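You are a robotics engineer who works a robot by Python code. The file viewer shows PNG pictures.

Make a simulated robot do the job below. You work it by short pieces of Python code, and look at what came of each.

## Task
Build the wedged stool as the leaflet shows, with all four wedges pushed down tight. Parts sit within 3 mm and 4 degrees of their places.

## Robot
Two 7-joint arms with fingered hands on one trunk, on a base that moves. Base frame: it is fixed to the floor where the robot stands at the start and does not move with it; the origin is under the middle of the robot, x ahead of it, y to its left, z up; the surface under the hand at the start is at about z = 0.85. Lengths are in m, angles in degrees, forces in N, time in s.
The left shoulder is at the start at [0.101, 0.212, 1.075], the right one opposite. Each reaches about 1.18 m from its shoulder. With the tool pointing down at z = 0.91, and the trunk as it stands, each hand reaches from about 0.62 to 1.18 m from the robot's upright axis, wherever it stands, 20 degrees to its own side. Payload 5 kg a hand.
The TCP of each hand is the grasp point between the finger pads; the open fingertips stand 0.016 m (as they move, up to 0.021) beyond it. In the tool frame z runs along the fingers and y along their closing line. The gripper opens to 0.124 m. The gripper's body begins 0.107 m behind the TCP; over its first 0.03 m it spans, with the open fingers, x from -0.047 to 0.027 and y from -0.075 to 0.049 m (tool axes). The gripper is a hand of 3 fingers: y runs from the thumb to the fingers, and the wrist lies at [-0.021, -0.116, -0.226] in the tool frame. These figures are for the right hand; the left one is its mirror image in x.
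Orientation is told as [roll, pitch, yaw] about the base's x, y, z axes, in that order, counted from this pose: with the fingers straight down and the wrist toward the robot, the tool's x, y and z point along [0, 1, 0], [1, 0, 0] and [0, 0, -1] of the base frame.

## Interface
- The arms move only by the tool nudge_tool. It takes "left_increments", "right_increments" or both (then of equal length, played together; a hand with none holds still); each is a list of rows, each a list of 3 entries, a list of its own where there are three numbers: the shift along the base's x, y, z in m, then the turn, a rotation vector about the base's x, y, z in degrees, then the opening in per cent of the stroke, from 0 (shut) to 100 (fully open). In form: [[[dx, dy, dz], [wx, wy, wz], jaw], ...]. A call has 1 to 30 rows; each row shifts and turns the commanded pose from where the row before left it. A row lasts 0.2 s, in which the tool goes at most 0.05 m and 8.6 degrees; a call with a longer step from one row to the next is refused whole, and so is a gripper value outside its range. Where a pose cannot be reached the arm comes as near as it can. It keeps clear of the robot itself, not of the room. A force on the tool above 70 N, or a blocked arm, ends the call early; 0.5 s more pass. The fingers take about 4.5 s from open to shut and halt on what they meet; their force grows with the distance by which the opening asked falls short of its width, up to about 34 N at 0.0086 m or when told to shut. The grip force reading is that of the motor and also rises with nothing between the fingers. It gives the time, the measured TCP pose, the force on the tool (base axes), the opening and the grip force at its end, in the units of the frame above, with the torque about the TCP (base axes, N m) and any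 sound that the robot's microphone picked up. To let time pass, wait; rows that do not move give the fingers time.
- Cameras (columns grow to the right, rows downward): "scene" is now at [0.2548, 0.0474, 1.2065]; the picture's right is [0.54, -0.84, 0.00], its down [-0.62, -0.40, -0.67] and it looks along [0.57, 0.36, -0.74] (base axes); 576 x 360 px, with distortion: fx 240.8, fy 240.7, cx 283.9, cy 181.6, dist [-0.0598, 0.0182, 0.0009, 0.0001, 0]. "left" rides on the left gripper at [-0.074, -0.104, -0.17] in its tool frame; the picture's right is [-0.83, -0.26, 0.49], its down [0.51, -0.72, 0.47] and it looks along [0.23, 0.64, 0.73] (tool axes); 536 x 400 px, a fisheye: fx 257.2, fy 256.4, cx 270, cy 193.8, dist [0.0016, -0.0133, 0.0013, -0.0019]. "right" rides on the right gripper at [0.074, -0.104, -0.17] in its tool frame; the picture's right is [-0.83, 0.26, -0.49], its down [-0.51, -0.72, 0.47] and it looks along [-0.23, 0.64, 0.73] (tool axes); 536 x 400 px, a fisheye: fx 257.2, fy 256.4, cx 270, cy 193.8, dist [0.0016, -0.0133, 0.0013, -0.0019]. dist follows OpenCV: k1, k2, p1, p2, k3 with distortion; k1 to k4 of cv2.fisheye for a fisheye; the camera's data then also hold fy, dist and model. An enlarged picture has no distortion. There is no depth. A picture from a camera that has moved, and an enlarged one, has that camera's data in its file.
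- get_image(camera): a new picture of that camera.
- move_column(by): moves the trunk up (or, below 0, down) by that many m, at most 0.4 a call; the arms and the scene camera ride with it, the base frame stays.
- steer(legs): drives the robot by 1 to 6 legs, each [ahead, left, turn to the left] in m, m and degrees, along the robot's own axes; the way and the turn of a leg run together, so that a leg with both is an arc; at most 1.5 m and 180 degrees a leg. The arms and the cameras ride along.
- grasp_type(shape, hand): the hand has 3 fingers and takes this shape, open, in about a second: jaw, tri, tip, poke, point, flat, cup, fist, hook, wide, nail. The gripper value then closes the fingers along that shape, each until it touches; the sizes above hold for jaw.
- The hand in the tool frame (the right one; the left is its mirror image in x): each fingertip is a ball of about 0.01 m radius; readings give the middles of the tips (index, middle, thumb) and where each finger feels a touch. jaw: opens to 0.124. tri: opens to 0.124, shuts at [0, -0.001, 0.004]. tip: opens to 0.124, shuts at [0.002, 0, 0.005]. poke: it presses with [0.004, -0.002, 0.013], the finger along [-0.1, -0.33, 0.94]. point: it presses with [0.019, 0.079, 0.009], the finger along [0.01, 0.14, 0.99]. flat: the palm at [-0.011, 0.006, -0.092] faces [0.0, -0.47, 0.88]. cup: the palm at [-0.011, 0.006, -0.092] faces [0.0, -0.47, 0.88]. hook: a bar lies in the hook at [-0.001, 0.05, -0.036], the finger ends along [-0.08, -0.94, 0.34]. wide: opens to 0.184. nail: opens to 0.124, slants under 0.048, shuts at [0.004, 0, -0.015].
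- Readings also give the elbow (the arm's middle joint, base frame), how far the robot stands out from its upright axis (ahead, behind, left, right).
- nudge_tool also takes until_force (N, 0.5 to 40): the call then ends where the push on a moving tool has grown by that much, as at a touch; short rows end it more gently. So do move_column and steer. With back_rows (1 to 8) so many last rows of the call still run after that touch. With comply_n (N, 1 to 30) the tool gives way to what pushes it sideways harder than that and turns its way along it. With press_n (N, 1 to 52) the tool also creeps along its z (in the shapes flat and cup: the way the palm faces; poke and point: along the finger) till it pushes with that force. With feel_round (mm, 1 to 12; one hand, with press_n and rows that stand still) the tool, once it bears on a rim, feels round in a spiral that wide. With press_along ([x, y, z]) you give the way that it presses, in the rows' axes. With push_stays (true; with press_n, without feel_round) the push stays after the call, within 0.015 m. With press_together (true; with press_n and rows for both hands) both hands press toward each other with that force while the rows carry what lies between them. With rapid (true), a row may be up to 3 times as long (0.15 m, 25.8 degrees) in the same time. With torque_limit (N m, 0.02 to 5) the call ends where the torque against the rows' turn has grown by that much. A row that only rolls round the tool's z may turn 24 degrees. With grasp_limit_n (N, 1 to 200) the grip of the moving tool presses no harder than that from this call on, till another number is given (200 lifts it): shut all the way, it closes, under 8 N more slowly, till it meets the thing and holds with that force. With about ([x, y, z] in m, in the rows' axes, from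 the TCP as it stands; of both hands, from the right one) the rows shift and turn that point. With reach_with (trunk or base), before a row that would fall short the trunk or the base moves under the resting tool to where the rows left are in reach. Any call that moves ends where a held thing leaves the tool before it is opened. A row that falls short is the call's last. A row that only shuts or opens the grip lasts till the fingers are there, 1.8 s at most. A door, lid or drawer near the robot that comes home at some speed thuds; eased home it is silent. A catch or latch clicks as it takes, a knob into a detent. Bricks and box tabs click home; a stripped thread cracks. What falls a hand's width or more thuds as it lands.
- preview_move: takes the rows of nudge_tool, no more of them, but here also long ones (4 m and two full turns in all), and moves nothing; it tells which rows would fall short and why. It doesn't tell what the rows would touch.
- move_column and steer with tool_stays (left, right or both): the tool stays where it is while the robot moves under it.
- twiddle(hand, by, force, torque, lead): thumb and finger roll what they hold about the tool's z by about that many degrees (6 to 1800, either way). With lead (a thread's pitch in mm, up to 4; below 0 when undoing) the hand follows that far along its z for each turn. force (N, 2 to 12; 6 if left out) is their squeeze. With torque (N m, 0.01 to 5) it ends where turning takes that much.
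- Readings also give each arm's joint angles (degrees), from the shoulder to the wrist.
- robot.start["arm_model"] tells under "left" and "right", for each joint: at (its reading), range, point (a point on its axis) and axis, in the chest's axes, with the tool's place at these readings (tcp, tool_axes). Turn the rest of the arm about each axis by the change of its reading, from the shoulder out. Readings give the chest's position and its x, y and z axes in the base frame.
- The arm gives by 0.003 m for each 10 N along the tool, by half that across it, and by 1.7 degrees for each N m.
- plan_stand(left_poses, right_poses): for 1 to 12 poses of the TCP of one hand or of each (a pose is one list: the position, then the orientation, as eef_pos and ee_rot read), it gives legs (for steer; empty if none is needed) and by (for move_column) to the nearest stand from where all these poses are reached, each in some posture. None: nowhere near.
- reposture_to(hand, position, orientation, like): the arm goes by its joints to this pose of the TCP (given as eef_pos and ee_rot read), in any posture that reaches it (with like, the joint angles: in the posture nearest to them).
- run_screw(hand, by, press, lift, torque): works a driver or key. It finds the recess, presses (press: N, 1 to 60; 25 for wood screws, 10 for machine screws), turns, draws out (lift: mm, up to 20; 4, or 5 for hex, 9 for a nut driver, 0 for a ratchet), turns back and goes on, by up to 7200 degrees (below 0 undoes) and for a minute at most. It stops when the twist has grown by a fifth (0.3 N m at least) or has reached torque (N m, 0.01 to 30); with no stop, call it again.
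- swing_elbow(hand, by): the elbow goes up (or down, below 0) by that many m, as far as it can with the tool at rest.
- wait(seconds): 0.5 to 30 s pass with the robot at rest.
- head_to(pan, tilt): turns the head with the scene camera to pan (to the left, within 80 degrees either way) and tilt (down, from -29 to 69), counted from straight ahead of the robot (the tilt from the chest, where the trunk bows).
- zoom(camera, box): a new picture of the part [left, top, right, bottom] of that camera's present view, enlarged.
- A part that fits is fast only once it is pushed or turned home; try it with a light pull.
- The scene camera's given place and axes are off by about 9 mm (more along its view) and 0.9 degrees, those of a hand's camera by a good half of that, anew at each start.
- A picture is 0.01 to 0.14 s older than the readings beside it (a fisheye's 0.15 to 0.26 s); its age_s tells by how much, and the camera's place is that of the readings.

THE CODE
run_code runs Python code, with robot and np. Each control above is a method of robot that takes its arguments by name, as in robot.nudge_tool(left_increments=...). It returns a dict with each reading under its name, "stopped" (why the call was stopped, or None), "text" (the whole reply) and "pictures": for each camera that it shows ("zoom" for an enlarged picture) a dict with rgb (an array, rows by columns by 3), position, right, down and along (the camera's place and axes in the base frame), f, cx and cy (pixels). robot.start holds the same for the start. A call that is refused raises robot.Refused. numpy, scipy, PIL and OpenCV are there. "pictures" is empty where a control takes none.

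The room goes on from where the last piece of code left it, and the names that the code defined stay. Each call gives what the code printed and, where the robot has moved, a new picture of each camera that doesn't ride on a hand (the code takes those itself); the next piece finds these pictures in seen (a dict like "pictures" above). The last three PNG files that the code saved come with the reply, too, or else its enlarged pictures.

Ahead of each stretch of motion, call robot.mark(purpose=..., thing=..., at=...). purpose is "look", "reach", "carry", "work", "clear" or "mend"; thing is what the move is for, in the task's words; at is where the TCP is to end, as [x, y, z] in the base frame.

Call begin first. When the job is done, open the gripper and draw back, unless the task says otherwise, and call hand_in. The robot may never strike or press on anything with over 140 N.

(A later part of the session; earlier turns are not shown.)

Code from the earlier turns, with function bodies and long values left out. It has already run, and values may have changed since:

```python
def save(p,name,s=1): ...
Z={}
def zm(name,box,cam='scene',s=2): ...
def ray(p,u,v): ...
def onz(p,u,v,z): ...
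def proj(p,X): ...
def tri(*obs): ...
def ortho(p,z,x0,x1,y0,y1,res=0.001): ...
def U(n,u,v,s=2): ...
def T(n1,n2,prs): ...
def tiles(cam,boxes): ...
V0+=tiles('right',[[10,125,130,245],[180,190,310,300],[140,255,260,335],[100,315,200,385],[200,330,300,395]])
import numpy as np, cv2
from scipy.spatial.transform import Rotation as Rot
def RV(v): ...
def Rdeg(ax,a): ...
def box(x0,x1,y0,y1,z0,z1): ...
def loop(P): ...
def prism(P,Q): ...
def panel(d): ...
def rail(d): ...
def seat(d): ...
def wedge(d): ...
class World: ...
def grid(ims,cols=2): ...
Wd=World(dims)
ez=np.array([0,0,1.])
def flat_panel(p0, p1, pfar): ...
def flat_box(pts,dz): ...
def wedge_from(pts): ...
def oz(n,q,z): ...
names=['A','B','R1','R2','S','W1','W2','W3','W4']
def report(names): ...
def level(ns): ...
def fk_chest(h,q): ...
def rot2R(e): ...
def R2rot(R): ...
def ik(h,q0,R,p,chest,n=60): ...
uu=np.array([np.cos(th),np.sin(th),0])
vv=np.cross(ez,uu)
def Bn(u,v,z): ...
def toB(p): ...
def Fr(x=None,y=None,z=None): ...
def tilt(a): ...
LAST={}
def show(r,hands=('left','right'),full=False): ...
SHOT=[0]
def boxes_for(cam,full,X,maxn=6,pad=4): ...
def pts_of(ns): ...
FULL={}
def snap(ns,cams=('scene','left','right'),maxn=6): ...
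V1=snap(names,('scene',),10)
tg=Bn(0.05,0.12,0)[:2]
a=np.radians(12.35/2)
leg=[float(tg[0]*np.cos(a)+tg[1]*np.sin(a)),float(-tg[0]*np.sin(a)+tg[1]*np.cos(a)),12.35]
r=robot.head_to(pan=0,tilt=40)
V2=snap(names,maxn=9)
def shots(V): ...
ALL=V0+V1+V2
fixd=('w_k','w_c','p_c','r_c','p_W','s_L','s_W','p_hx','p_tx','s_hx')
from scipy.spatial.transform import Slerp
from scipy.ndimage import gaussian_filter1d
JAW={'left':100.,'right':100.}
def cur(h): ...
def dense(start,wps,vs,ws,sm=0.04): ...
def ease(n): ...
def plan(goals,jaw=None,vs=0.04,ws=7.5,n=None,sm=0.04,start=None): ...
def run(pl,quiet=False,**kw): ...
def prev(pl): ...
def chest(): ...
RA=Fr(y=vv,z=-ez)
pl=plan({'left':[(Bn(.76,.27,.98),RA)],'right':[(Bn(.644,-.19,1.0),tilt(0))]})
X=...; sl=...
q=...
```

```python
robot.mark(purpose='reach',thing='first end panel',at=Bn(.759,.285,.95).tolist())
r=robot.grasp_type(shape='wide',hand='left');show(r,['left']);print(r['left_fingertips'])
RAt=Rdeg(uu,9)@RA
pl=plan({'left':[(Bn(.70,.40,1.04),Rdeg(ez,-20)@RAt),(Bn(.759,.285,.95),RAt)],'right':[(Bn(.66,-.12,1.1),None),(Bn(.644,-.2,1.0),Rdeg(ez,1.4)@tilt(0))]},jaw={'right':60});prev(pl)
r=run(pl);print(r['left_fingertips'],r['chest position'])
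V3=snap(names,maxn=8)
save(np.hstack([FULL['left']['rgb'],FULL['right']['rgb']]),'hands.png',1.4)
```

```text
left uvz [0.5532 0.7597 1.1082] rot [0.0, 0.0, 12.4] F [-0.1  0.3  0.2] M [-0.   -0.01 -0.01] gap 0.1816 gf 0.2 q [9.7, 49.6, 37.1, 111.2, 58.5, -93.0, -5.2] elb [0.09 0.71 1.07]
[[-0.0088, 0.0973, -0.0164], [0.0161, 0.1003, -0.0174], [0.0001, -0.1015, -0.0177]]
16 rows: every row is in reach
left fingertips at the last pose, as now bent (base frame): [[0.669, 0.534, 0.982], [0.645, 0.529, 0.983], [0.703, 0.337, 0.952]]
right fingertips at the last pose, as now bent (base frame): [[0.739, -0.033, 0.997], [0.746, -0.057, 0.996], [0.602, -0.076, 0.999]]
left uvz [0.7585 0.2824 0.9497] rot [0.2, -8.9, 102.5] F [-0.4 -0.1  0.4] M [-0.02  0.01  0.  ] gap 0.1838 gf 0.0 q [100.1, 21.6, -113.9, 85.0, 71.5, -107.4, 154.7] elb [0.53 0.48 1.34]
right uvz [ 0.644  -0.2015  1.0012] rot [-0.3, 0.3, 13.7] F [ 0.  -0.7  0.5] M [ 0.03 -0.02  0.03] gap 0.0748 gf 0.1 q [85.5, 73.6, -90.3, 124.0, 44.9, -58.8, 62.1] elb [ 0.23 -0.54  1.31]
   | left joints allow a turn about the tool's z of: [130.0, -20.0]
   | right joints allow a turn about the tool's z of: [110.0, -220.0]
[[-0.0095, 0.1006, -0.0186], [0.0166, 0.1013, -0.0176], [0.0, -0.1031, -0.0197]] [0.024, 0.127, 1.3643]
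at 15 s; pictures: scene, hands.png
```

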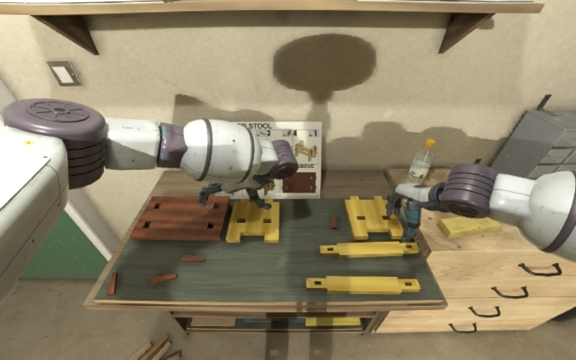

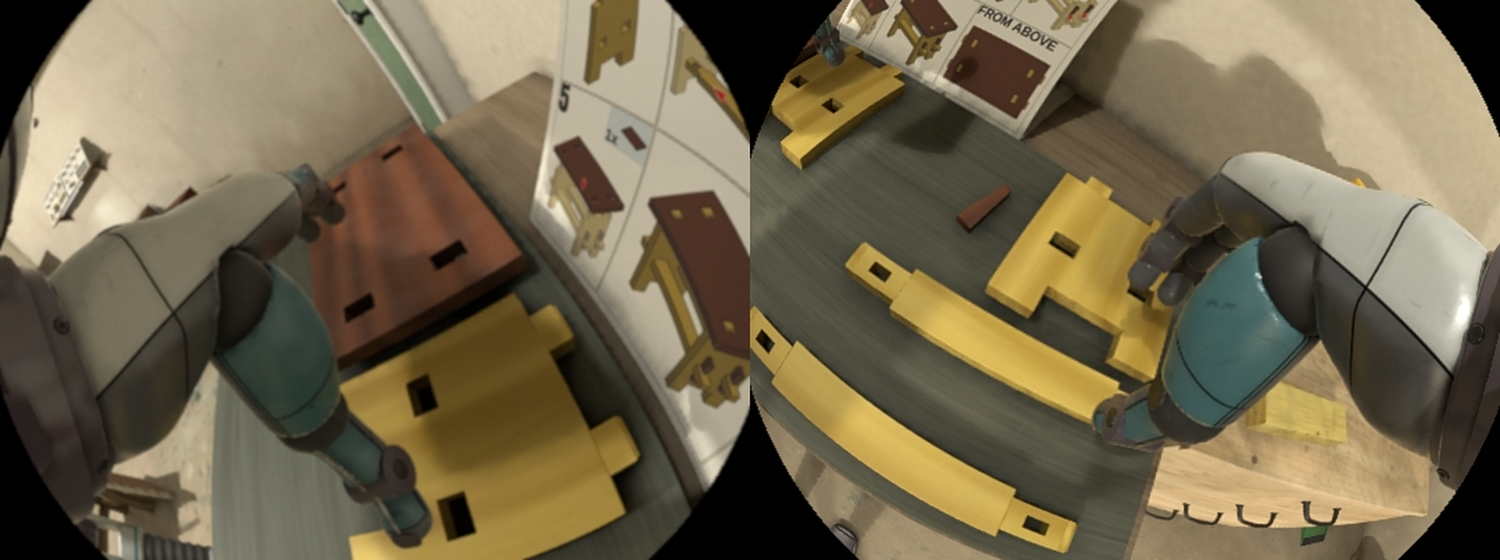

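```python
def align(V,ns):
    for sh in shots(V):
        Wd.fit([([p for p in V if (p['cam'],p['shot'])==sh],ns)],[('shot',sh)],rads=(20,12,6,3));print(sh,Wd.shot[sh]*1000)
align(V3,names)
ALL=V0+V1+V2+V3
Wd.fit([(ALL,names)],[('obj',n) for n in names]+[('cam',c) for c in Wd.cam]+[('shot',s) for s in shots(ALL)]+[('dim',k) for k in Wd.d if k not in fixd],rads=(4,3,2),prior=level(names))
print({k:round(float(v)*1000,2) for k,v in Wd.d.items()});print(Wd.cam)
for s in Wd.shot: print(s,Wd.shot[s]*1000)
for n in names: print(n,toB(Wd.obj[n][1]))
def tips(h):
    p,R=cur(h);return np.array(LAST[h+'_fingertips'])@R.T+p
def look(cam,X,half,ns=(),name=None,sc=2,hands=()):
    full=robot.get_image(camera=cam)['pictures'][cam];full['cam']=cam;u,v=proj(Wd.fix(full),np.array(X))[0];h,w=full['rgb'].shape[:2]
    hw,hh=(half,half*.625) if cam=='scene' else (half,half)
    u=np.clip(u,hw,w-hw);v=np.clip(v,hh,h-hh);p=tiles(cam,[[u-hw,v-hh,u+hw,v+hh]])[0];p['shot']=SHOT[0];im=Wd.draw(p,list(ns),sc)
    for hd in hands:
        Rc,o=Wd.pose(p)
        for t in tips(hd):
            a=(Wd.proj(p,t)+.5)*sc-.5;cv2.circle(im,(int(a[0]),int(a[1])),int(abs(.0097*p['f']/((t-o)@Rc[:,2])*sc)),(255,0,0),1)
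    if name: save(im,name+'.png');Z[name]=p
    return im
look('right',tips('left')[2]+[0,0,.0],35,name='h1',hands=['left']);look('scene',cur('left')[0]+[0,0,.03],55,name='h2',hands=['left']);look('left',tips('left')[2],60,name='h3',hands=['left']);print(toB(tips('left')))
```

```text
n 1199 med 0.38 in1 0.881
('left', 3) [ 1.0548 -1.4597  1.6852  2.0564 -0.0053 -3.6153]
n 2000 med 0.124 in1 0.972
('right', 3) [ 1.0446  0.3187 -0.4126 -0.9555  2.1335 -2.1587]
n 1973 med 0.201 in1 0.987
('scene', 3) [ 0.1251 -0.0844  0.0208 -0.2707 -0.3488  0.212 ]
n 20060 med 0.165 in1 0.977
{'p_W': 170.0, 'p_H': 170.03, 'p_T': 17.33, 'p_nw': 80.15, 'p_nh': 29.95, 'p_hx': 45.0, 'p_hz': 79.0, 'p_hw': 29.02, 'p_hh': 18.96, 'p_tx': 45.0, 'p_tw': 30.22, 'p_tt': 17.98, 'p_th': 19.06, 'p_c': 2.0, 'r_L': 201.38, 'r_W': 41.88, 'r_T': 17.13, 'r_w': 28.04, 'r_t': 17.73, 'r_l': 58.29, 'r_c': 2.0, 'r_s0': 15.37, 'r_s1': 34.33, 'r_s2': 34.35, 'r_sw': 10.94, 's_W': 190.0, 's_L': 300.0, 's_T': 17.04, 's_hx': 45.0, 's_hy': 110.02, 's_hw': 30.92, 's_hl': 19.54, 'w_L': 70.24, 'w_T': 9.9, 'w_w0': 10.6, 'w_w1': 20.16, 'w_c': 3.0, 'w_k': 1.0}
{'scene': array([-0.0053, -0.0008,  0.0095,  0.0014,  0.0026,  0.0055]), 'left': array([-0.0004, -0.0032, -0.0002, -0.0084, -0.0026,  0.0017]), 'right': array([-0.0027,  0.0027,  0.0087, -0.0049,  0.0009,  0.0055])}
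('scene', 1) [-0.0711  0.0087 -0.1768  0.0905  0.1081  0.0342]
('left', 2) [-0.2389 -0.0122 -0.3137 -0.2983  0.044   0.2656]
('right', 2) [-0.0797  0.0487  0.3791  0.2761 -0.3235  0.8986]
('scene', 2) [ 0.1279 -0.0213  0.0084 -0.0672 -0.0889  0.1101]
('left', 0) [ 0.125  -0.0726  0.1163  0.3681  0.5185  1.2231]
('right', 0) [-0.5141 -0.2614  0.0147  0.5488 -1.0133  0.6651]
('scene', 0) [-0.188   0.0677  0.1387  0.1256  0.1763 -0.2561]
('left', 3) [ 0.1119  0.0707  0.1969 -0.1737 -0.5952 -1.4676]
('right', 3) [ 0.582   0.2245 -0.374  -0.8854  1.3485 -1.4955]
('scene', 3) [ 0.1228 -0.0563  0.0376 -0.1424 -0.1841  0.1363]
A [0.6796 0.2276 0.8788]
B [ 0.6825 -0.1877  0.8868]
R1 [ 0.5277 -0.0938  0.8786]
R2 [ 0.6435 -0.1443  0.8787]
S [0.7758 0.4797 0.8907]
W1 [0.617  0.3663 0.8745]
W2 [0.5629 0.4375 0.8745]
W3 [0.566  0.6319 0.8746]
W4 [ 0.8031 -0.0554  0.8747]
[[0.7678 0.379  0.9836]
 [0.7417 0.3797 0.9828]
 [0.7588 0.1775 0.9532]]
at 15 s; pictures: h1.png, h2.png, h3.png
```

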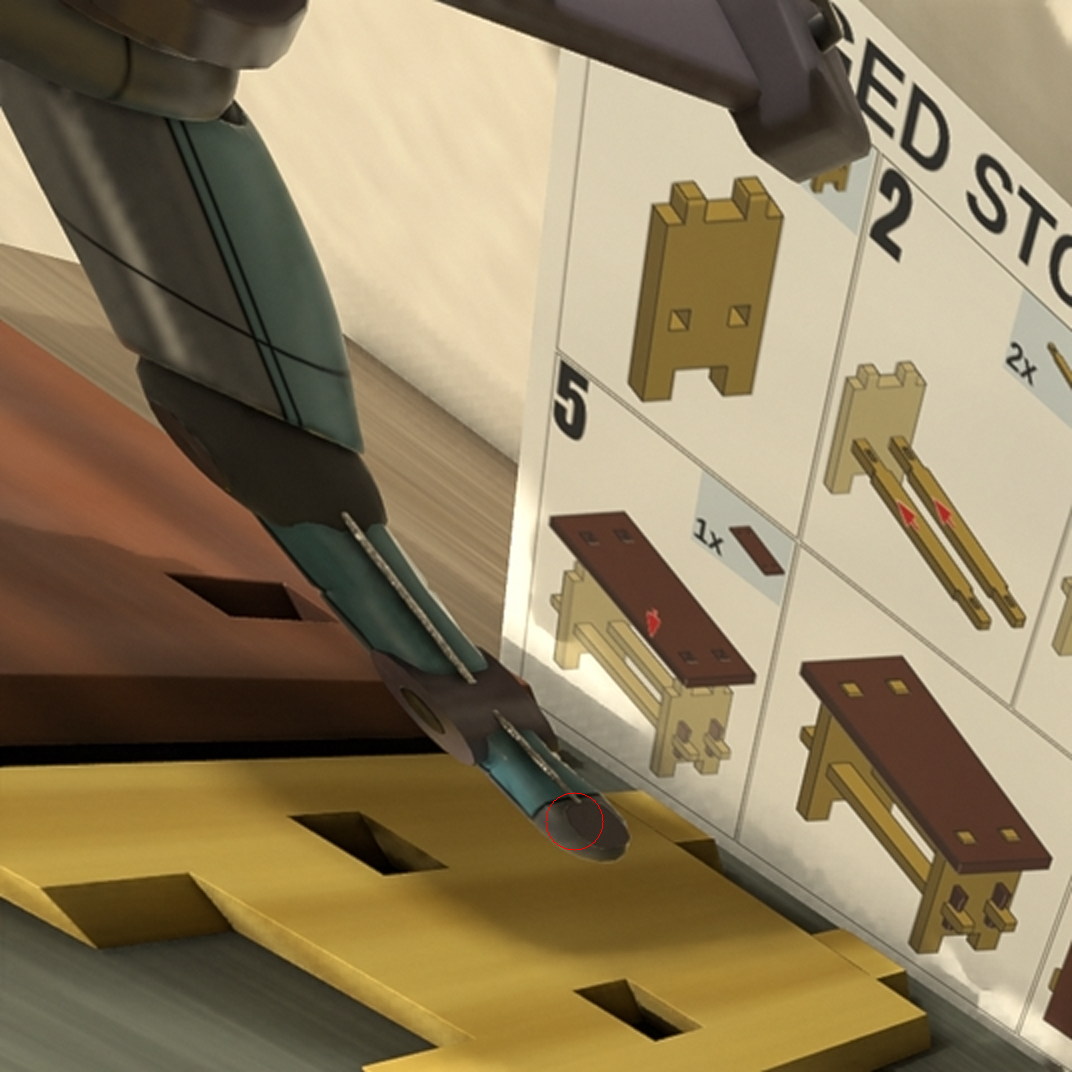

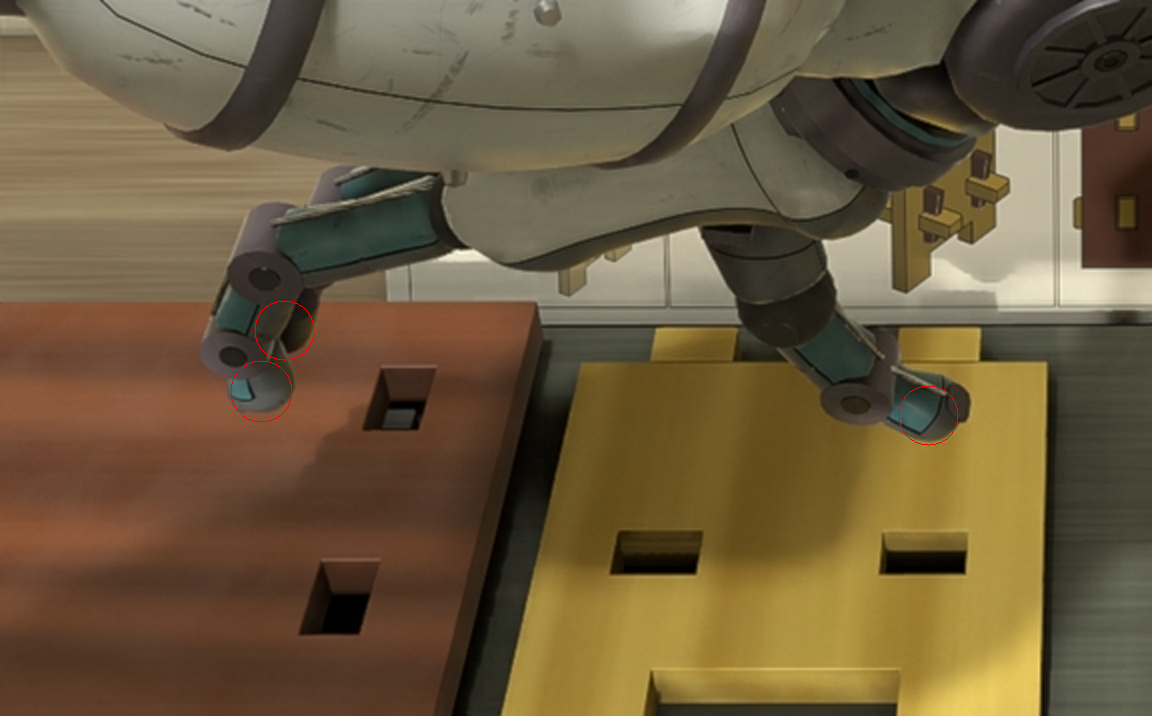

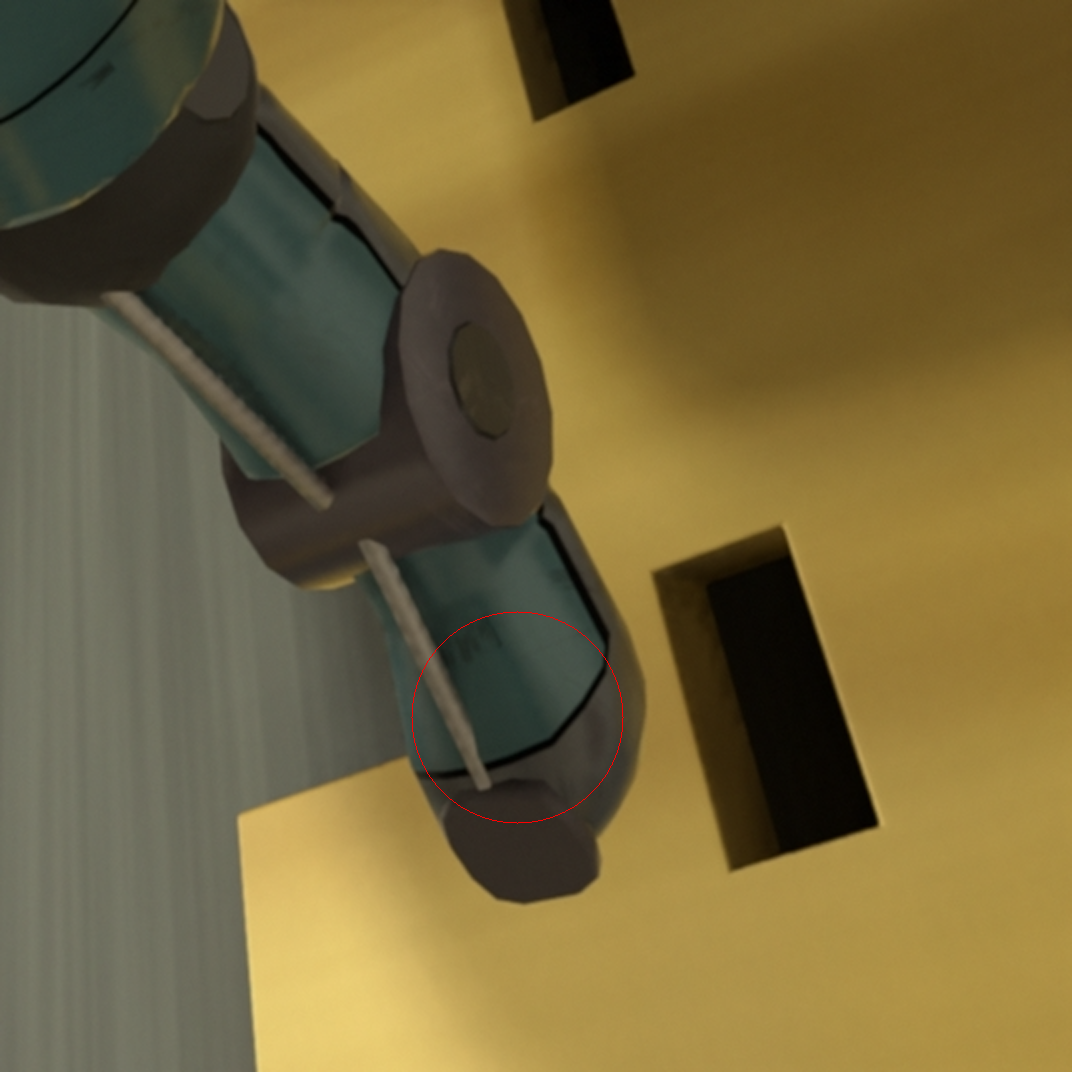

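```python
def UF(n,u,v): p,a,b=U(n,u,v);return Wd.fix(p),a,b
p,R=cur('left')
for obs in [[('h1',465,703),('h2',862,382),('h3',385,440)],[('h1',265,445),('h2',786,305),('h3',90,130)],[('h1',576,820),('h2',929,415),('h3',525,715)]]:
    X,e=tri(*[UF(*o) for o in obs]);print((X-p)@R,np.array(e))
print(robot.start['text'][-400:])
look('scene',Bn(.82,.37,.88),20,name='h4');look('left',Bn(.77,.34,.88),50,name='h5');
```

```text
[ 0.0006 -0.0804 -0.0327] [0.001  0.0005 0.0008]
[ 0.0043 -0.0544 -0.0663] [0.0012 0.0007 0.0008]
[-0.0006 -0.1031 -0.0196] [0.0004 0.0004 0.0002]
0725, 0.0019]]
right_joint angles: [137.8, 18.7, -61.4, 108.8, 71.2, -115.2, 79.6]
right_elbow: [0.5533, -0.3369, 1.1825]
trunk travel left (down, up): [-0.264, 0.3]
robot x, y, heading: [-0.0009, -0.0015, -0.0]
stands out: [0.742, 0.299, 0.769, 0.419]
chest position: [0.0852, -0.0007, 1.0868]
chest axes: [[0.8018, 0.0, -0.5976], [0.0, 1.0, 0.0], [0.5976, 0.0, 0.8018]]
head pan, tilt: [32.7, 47.7]
at 15 s; pictures: h4.png, h5.png
```

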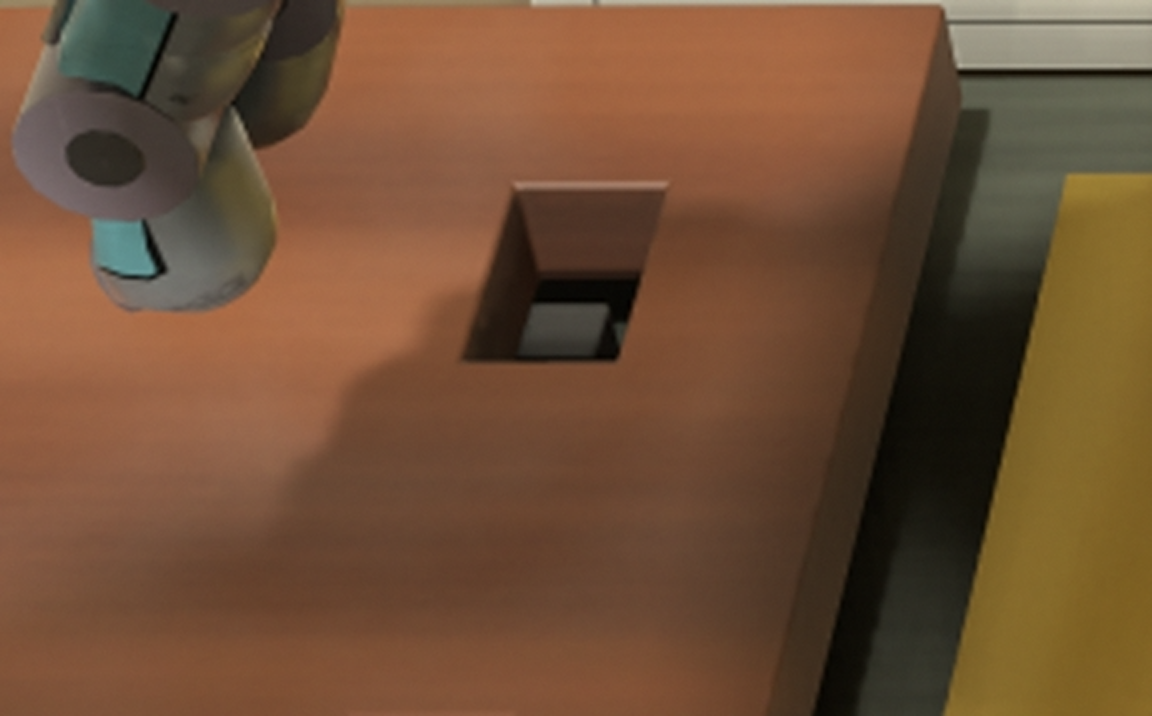

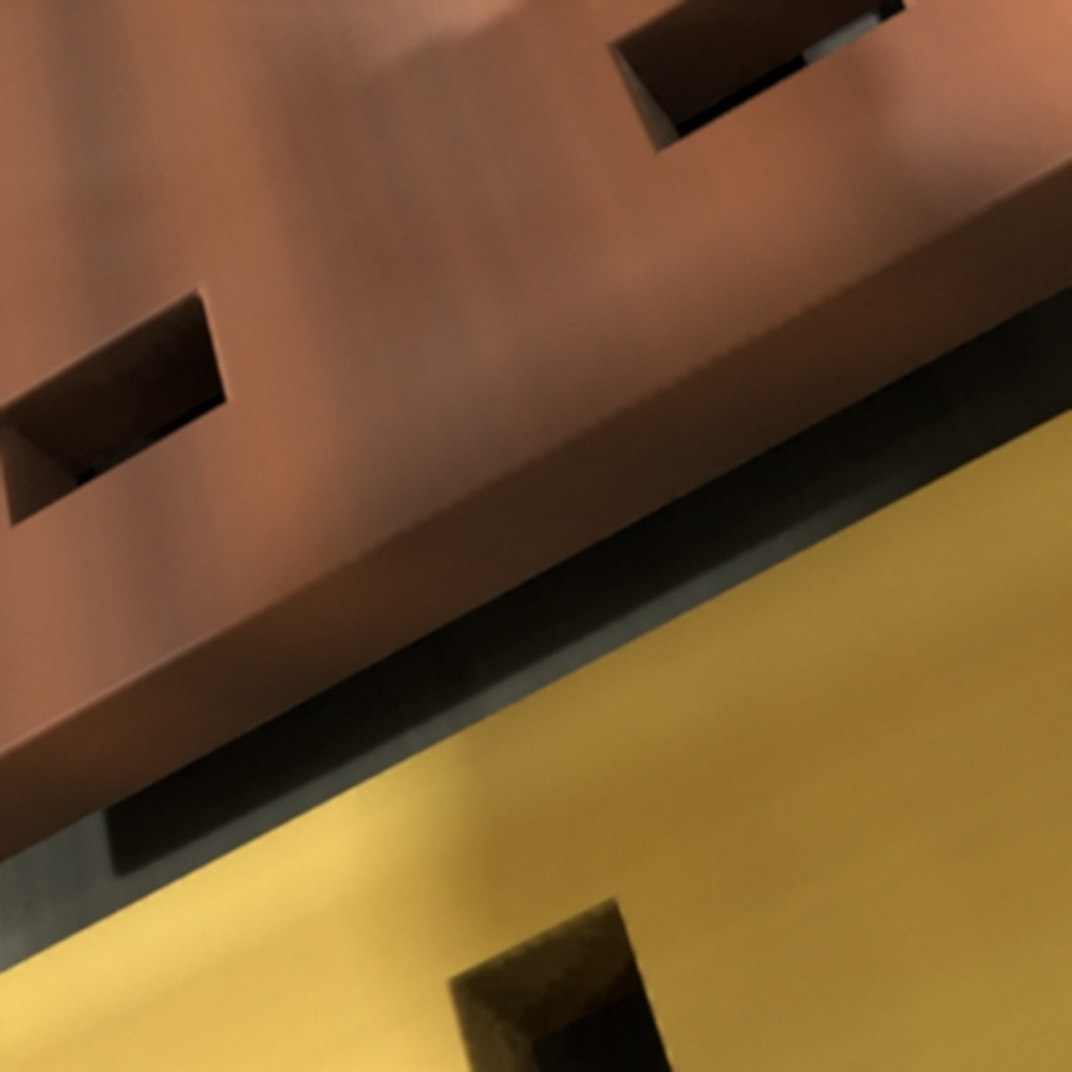

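```python
Wd.d.update(p_H=.17,p_T=.0176,r_T=.0173)
def L2W(n,x): R,t=Wd.obj[n];return np.array(x)@R.T+t
ten=L2W('A',[.045,0,.181]);print(toB(ten))
robot.mark(purpose='reach',thing='first end panel',at=ten.tolist())
r=robot.grasp_type(shape='tip',hand='left');show(r,['left']);print(r['left_fingertips'])
pl=plan({'left':[(ten+[0,0,.055],RA)]},jaw={'left':38},n=7);prev(pl)
r=run(pl);print(r['left_fingertips'])
look('right',cur('left')[0]+[0,0,.02],35,name='h1',hands=['left']);look('scene',cur('left')[0]+[0,0,.03],40,name='h2',hands=['left']);look('left',cur('left')[0],90,name='h3',hands=['left']);print(toB(tips('left')))
```

```text
[0.8609 0.2716 0.8788]
left uvz [0.7584 0.2824 0.9496] rot [0.2, -9.0, 102.5] F [ 0.1 -1.   0.1] M [-0.01  0.02  0.01] gap 0.1171 gf 0.0 q [100.1, 21.6, -113.9, 85.0, 71.5, -107.5, 154.7] elb [0.53 0.48 1.34]
[[-0.0009, 0.0736, 0.0024], [0.0129, -0.0035, -0.0539], [-0.0021, -0.0749, 0.0016]]
7 rows: every row is in reach
left fingertips at the last pose, as now bent (base frame): [[0.769, 0.52, 0.931], [0.771, 0.443, 0.99], [0.8, 0.378, 0.932]]
left uvz [0.8617 0.2715 0.9345] rot [-0.2, -0.3, 102.2] F [1.2 0.3 0. ] M [-0.    0.03  0.  ] gap 0.0483 gf 0.1 q [97.4, 16.9, -110.4, 65.2, 71.4, -97.4, 141.1] elb [0.53 0.44 1.31]
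   | left joints allow a turn about the tool's z of: [120.0, -70.0]
[[0.0, 0.0318, 0.0048], [0.0125, -0.0039, -0.0564], [0.0, -0.0375, 0.0036]]
[[0.8618 0.3033 0.9299]
 [0.849  0.2673 0.9908]
 [0.8616 0.234  0.9307]]
at 17 s; pictures: scene, h1.png, h2.png, h3.png
```

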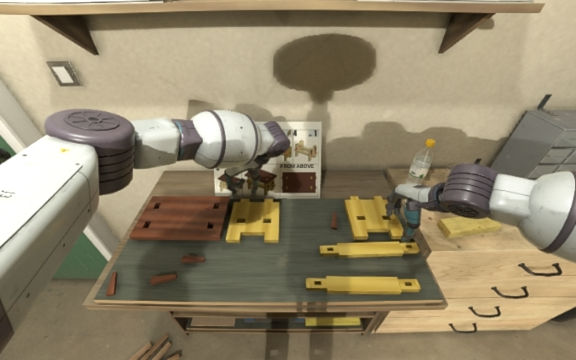

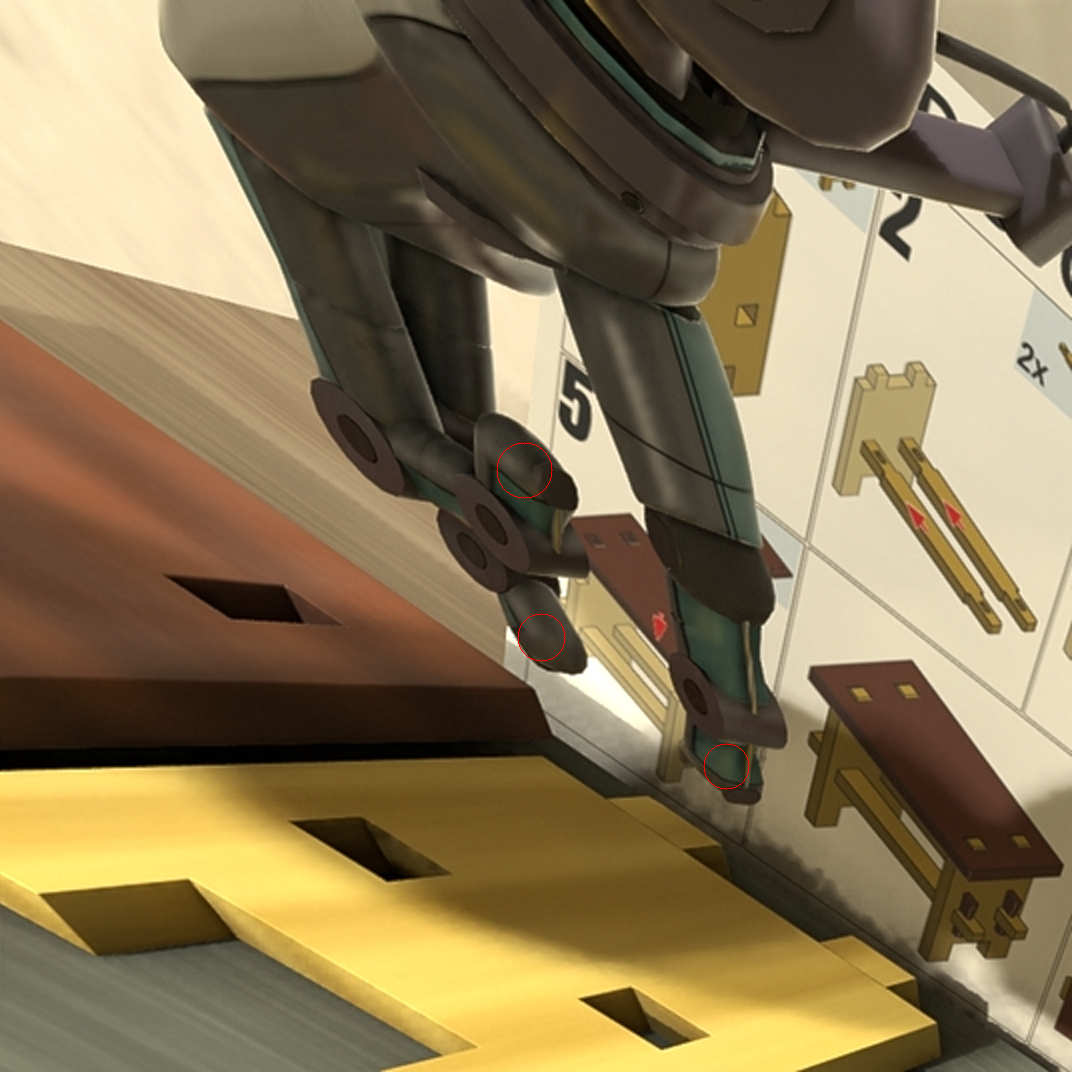

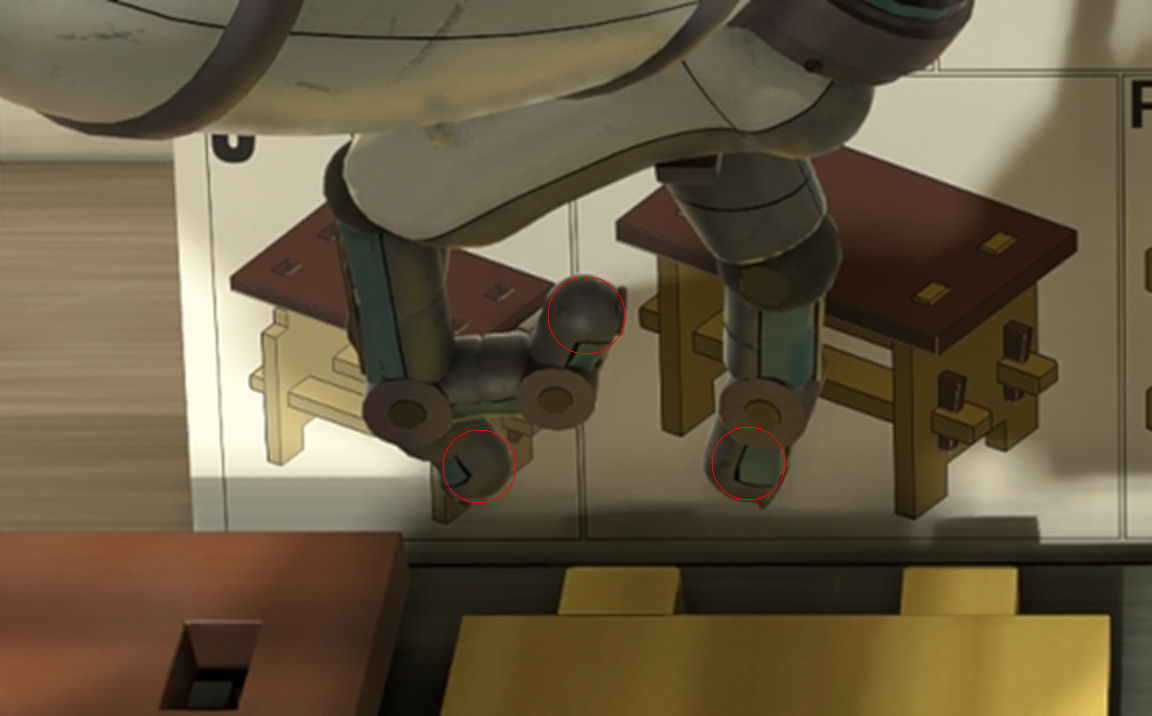

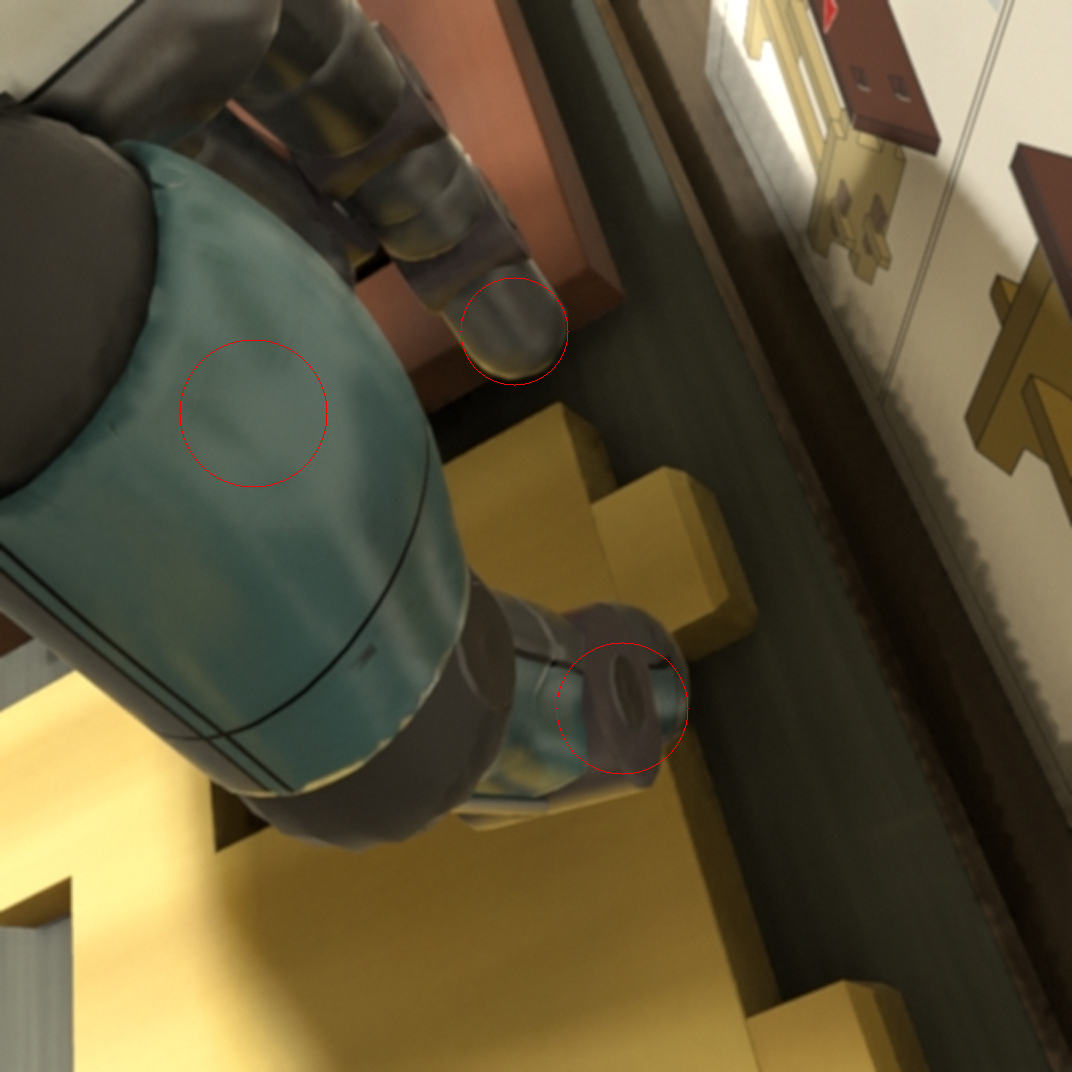

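```python
V4=snap(['A'],('left',),6);ALL=ALL+V4
Wd.fit([(ALL,names)],[('obj',n) for n in names]+[('cam',c) for c in Wd.cam]+[('shot',s) for s in shots(ALL)],rads=(5,3,2),prior=level(names))
print(Wd.cam,Wd.shot[('left',SHOT[0])]*1000)
ten=L2W('A',[.045,0,.1808]);print(toB(ten))
g=ten+vv*.003
r=run(plan({'left':[(g+[0,0,.02],RA)]}),quiet=True)
def rows(h,d,n,w=(0,0,0),jaw=None): return {h+'_increments':[[(np.array(d,float)/n).tolist(),(np.array(w,float)/n).tolist(),float(JAW[h] if jaw is None else jaw)] for i in range(n)]}
r=run(rows('left',[0,0,-.02],10),until_force=3);print(toB(tips('left')))
look('scene',cur('left')[0]+[0,0,.01],30,name='h2',hands=['left']);look('left',cur('left')[0],50,name='h3',hands=['left'],ns=['A']);
```

```text
n 20625 med 0.183 in1 0.971
{'scene': array([-0.0051,  0.0007,  0.011 ,  0.0013,  0.002 ,  0.005 ]), 'left': array([ 0.0008, -0.0018,  0.0012, -0.0089, -0.0034,  0.0008]), 'right': array([-0.0037,  0.0035,  0.0103, -0.0048,  0.0005,  0.0049])} [ 0.1489  0.3112 -0.0599 -0.9132 -0.5851 -1.1533]
[0.8606 0.2719 0.8765]
STOPPED: stopped in row 7 (left hand): the force on the tool changed by as much as was asked; the commanded pose now lies on the row's line, as far along as the tool got
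left uvz [0.8608 0.2761 0.8864] rot [-0.1, 0.2, 102.4] F [ 1.  -0.3  0.8] M [ 0.01 -0.01 -0.02] gap 0.047 gf 0.0 q [94.1, 15.8, -111.4, 61.9, 70.3, -94.1, 140.9] elb [0.53 0.43 1.29]
   | left joints allow a turn about the tool's z of: [120.0, -60.0]
   | stopped in row 7 (left hand): the force on the tool changed by as much as was asked; the commanded pose now lies on the row's line, as far along as the tool got
[[0.861  0.3089 0.8815]
 [0.8482 0.2724 0.9428]
 [0.8605 0.2412 0.8823]]
at 20 s; pictures: scene, h2.png, h3.png
```

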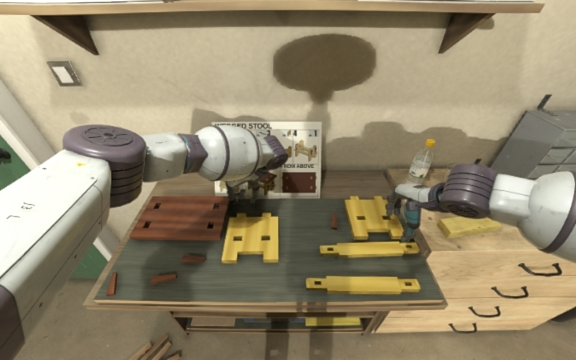

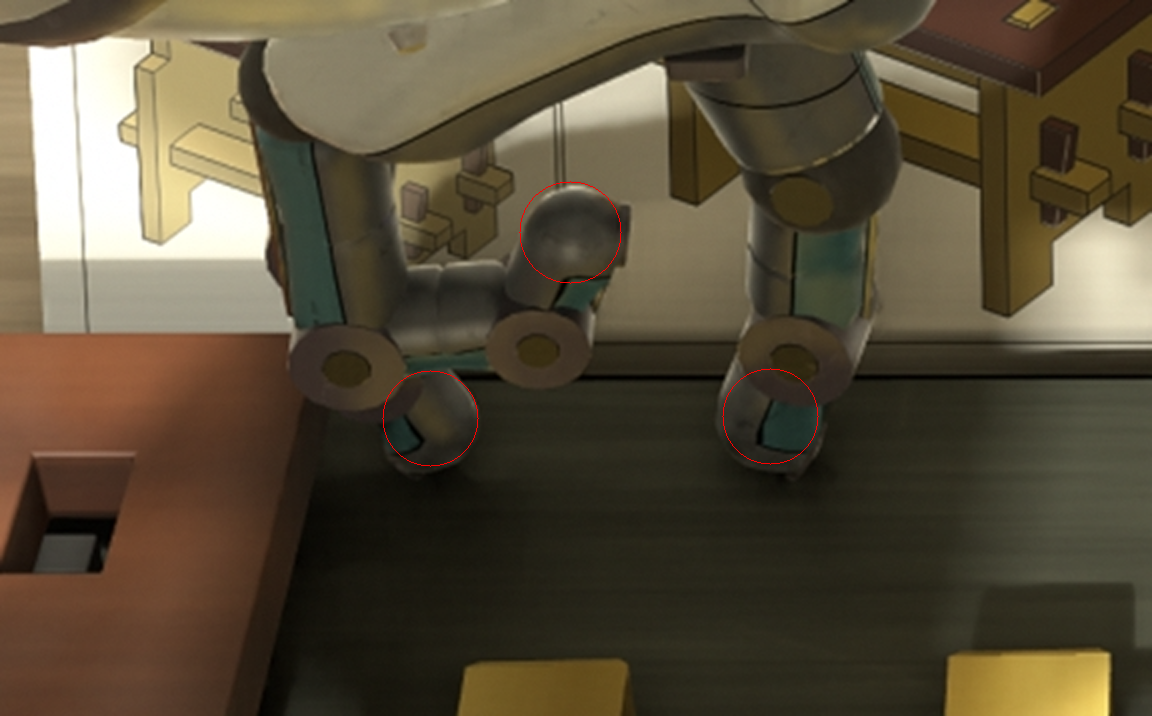

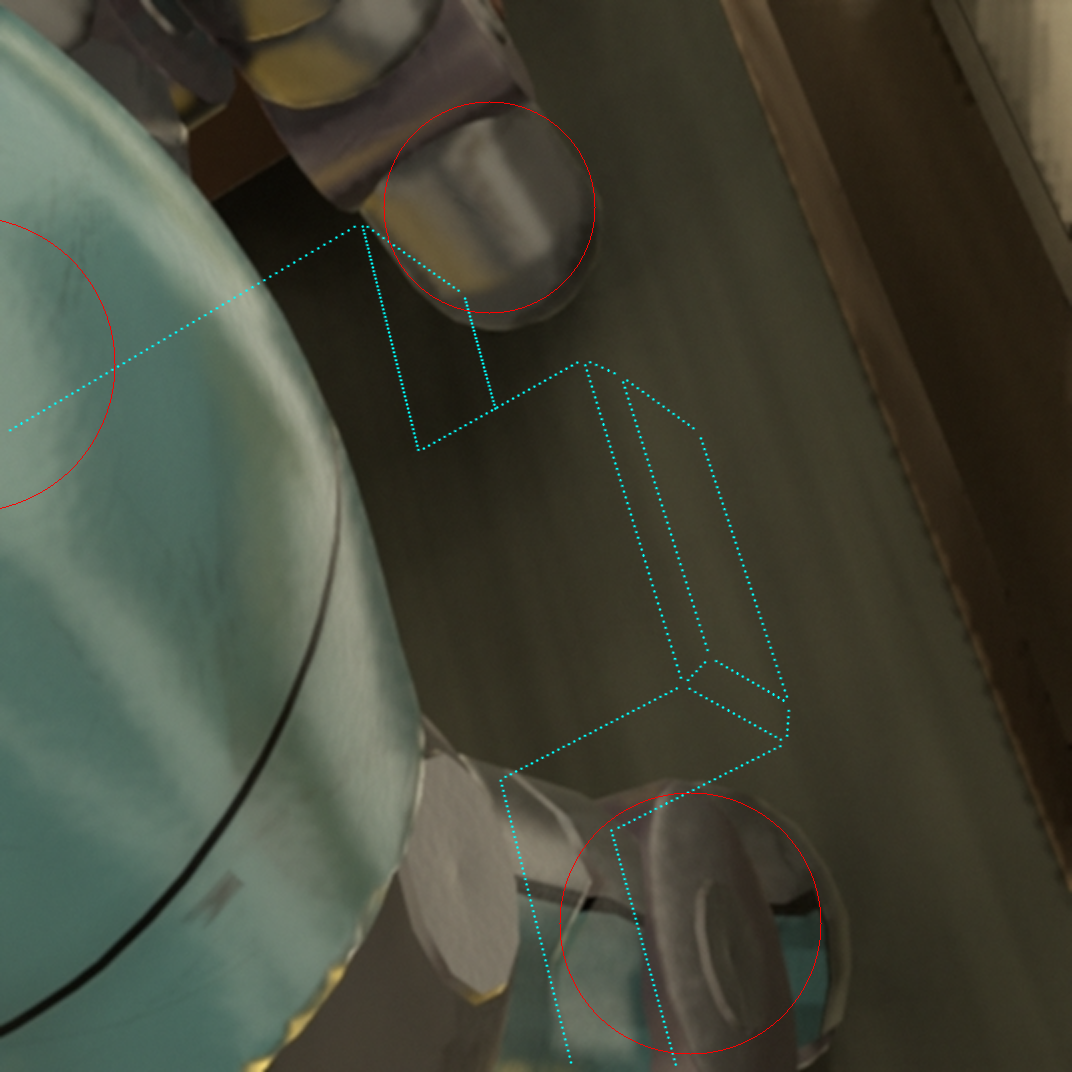

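```python
for n in names: Wd.put(n+'_0',Wd.kind[n],*Wd.obj[n])
names0=[n+'_0' for n in names]
def prior0(s): return np.r_[level(names0)(s),(s.obj['A_0'][1][2]-.879)/.00003]
Wd.fit([(ALL,names0)],[('obj',n) for n in names0]+[('cam',c) for c in Wd.cam]+[('shot',s) for s in shots(ALL)],rads=(4,3,2),prior=prior0)
print(Wd.cam)
for s in Wd.shot: print(s,Wd.shot[s]*1000)
for n in names: Wd.put(n,Wd.kind[n],*Wd.obj[n+'_0']);print(n,toB(Wd.obj[n][1]))
SHOT[0]+=1
look('scene',Bn(.72,.23,.88),60,name='h1',ns=['S','W1']);look('left',cur('left')[0],50,name='h3',hands=['left']);look('right',cur('left')[0]+[0,0,.01],15,name='h2',hands=['left']);
```

```text
n 20767 med 0.185 in1 0.969
{'scene': array([-0.005 , -0.001 ,  0.0093,  0.0015,  0.002 ,  0.0049]), 'left': array([-0.0004, -0.003 , -0.0007, -0.0088, -0.0036,  0.0008]), 'right': array([-0.0025,  0.0023,  0.0085, -0.0047,  0.0005,  0.0049])}
('scene', 1) [-0.05    0.0095 -0.2131  0.0384  0.1832 -0.0149]
('left', 2) [-0.2479 -0.0095 -0.3992 -0.1889  0.3478  0.5152]
('right', 2) [-0.1252  0.0721  0.3081  0.1337 -0.4179  0.848 ]
('scene', 2) [ 0.1187 -0.0168  0.0179 -0.0414 -0.1288  0.1557]
('left', 0) [ 0.0794 -0.1244  0.1013  0.5836  0.6872  1.4099]
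('right', 0) [-0.5179 -0.2688  0.0083  0.5821 -1.0055  0.6798]
('scene', 0) [-0.1776  0.0611  0.1641  0.1198  0.1694 -0.2694]
('left', 3) [-0.0636 -0.3657  0.6209  0.2774 -0.5129 -1.1171]
('right', 3) [ 0.6321  0.207  -0.2971 -0.7736  1.4295 -1.4676]
('scene', 3) [ 0.1008 -0.0555  0.0386 -0.1102 -0.2148  0.1506]
('left', 4) [ 0.2305  0.4864 -0.3245 -0.7807 -0.566  -0.7977]
A [0.6796 0.2278 0.879 ]
B [ 0.6828 -0.1876  0.887 ]
R1 [ 0.528  -0.0938  0.879 ]
R2 [ 0.6438 -0.1442  0.879 ]
S [0.7756 0.48   0.8911]
W1 [0.6169 0.3664 0.8748]
W2 [0.5626 0.4375 0.8749]
W3 [0.5656 0.6319 0.875 ]
W4 [ 0.8034 -0.0551  0.875 ]
at 20 s; pictures: h1.png, h3.png, h2.png
```

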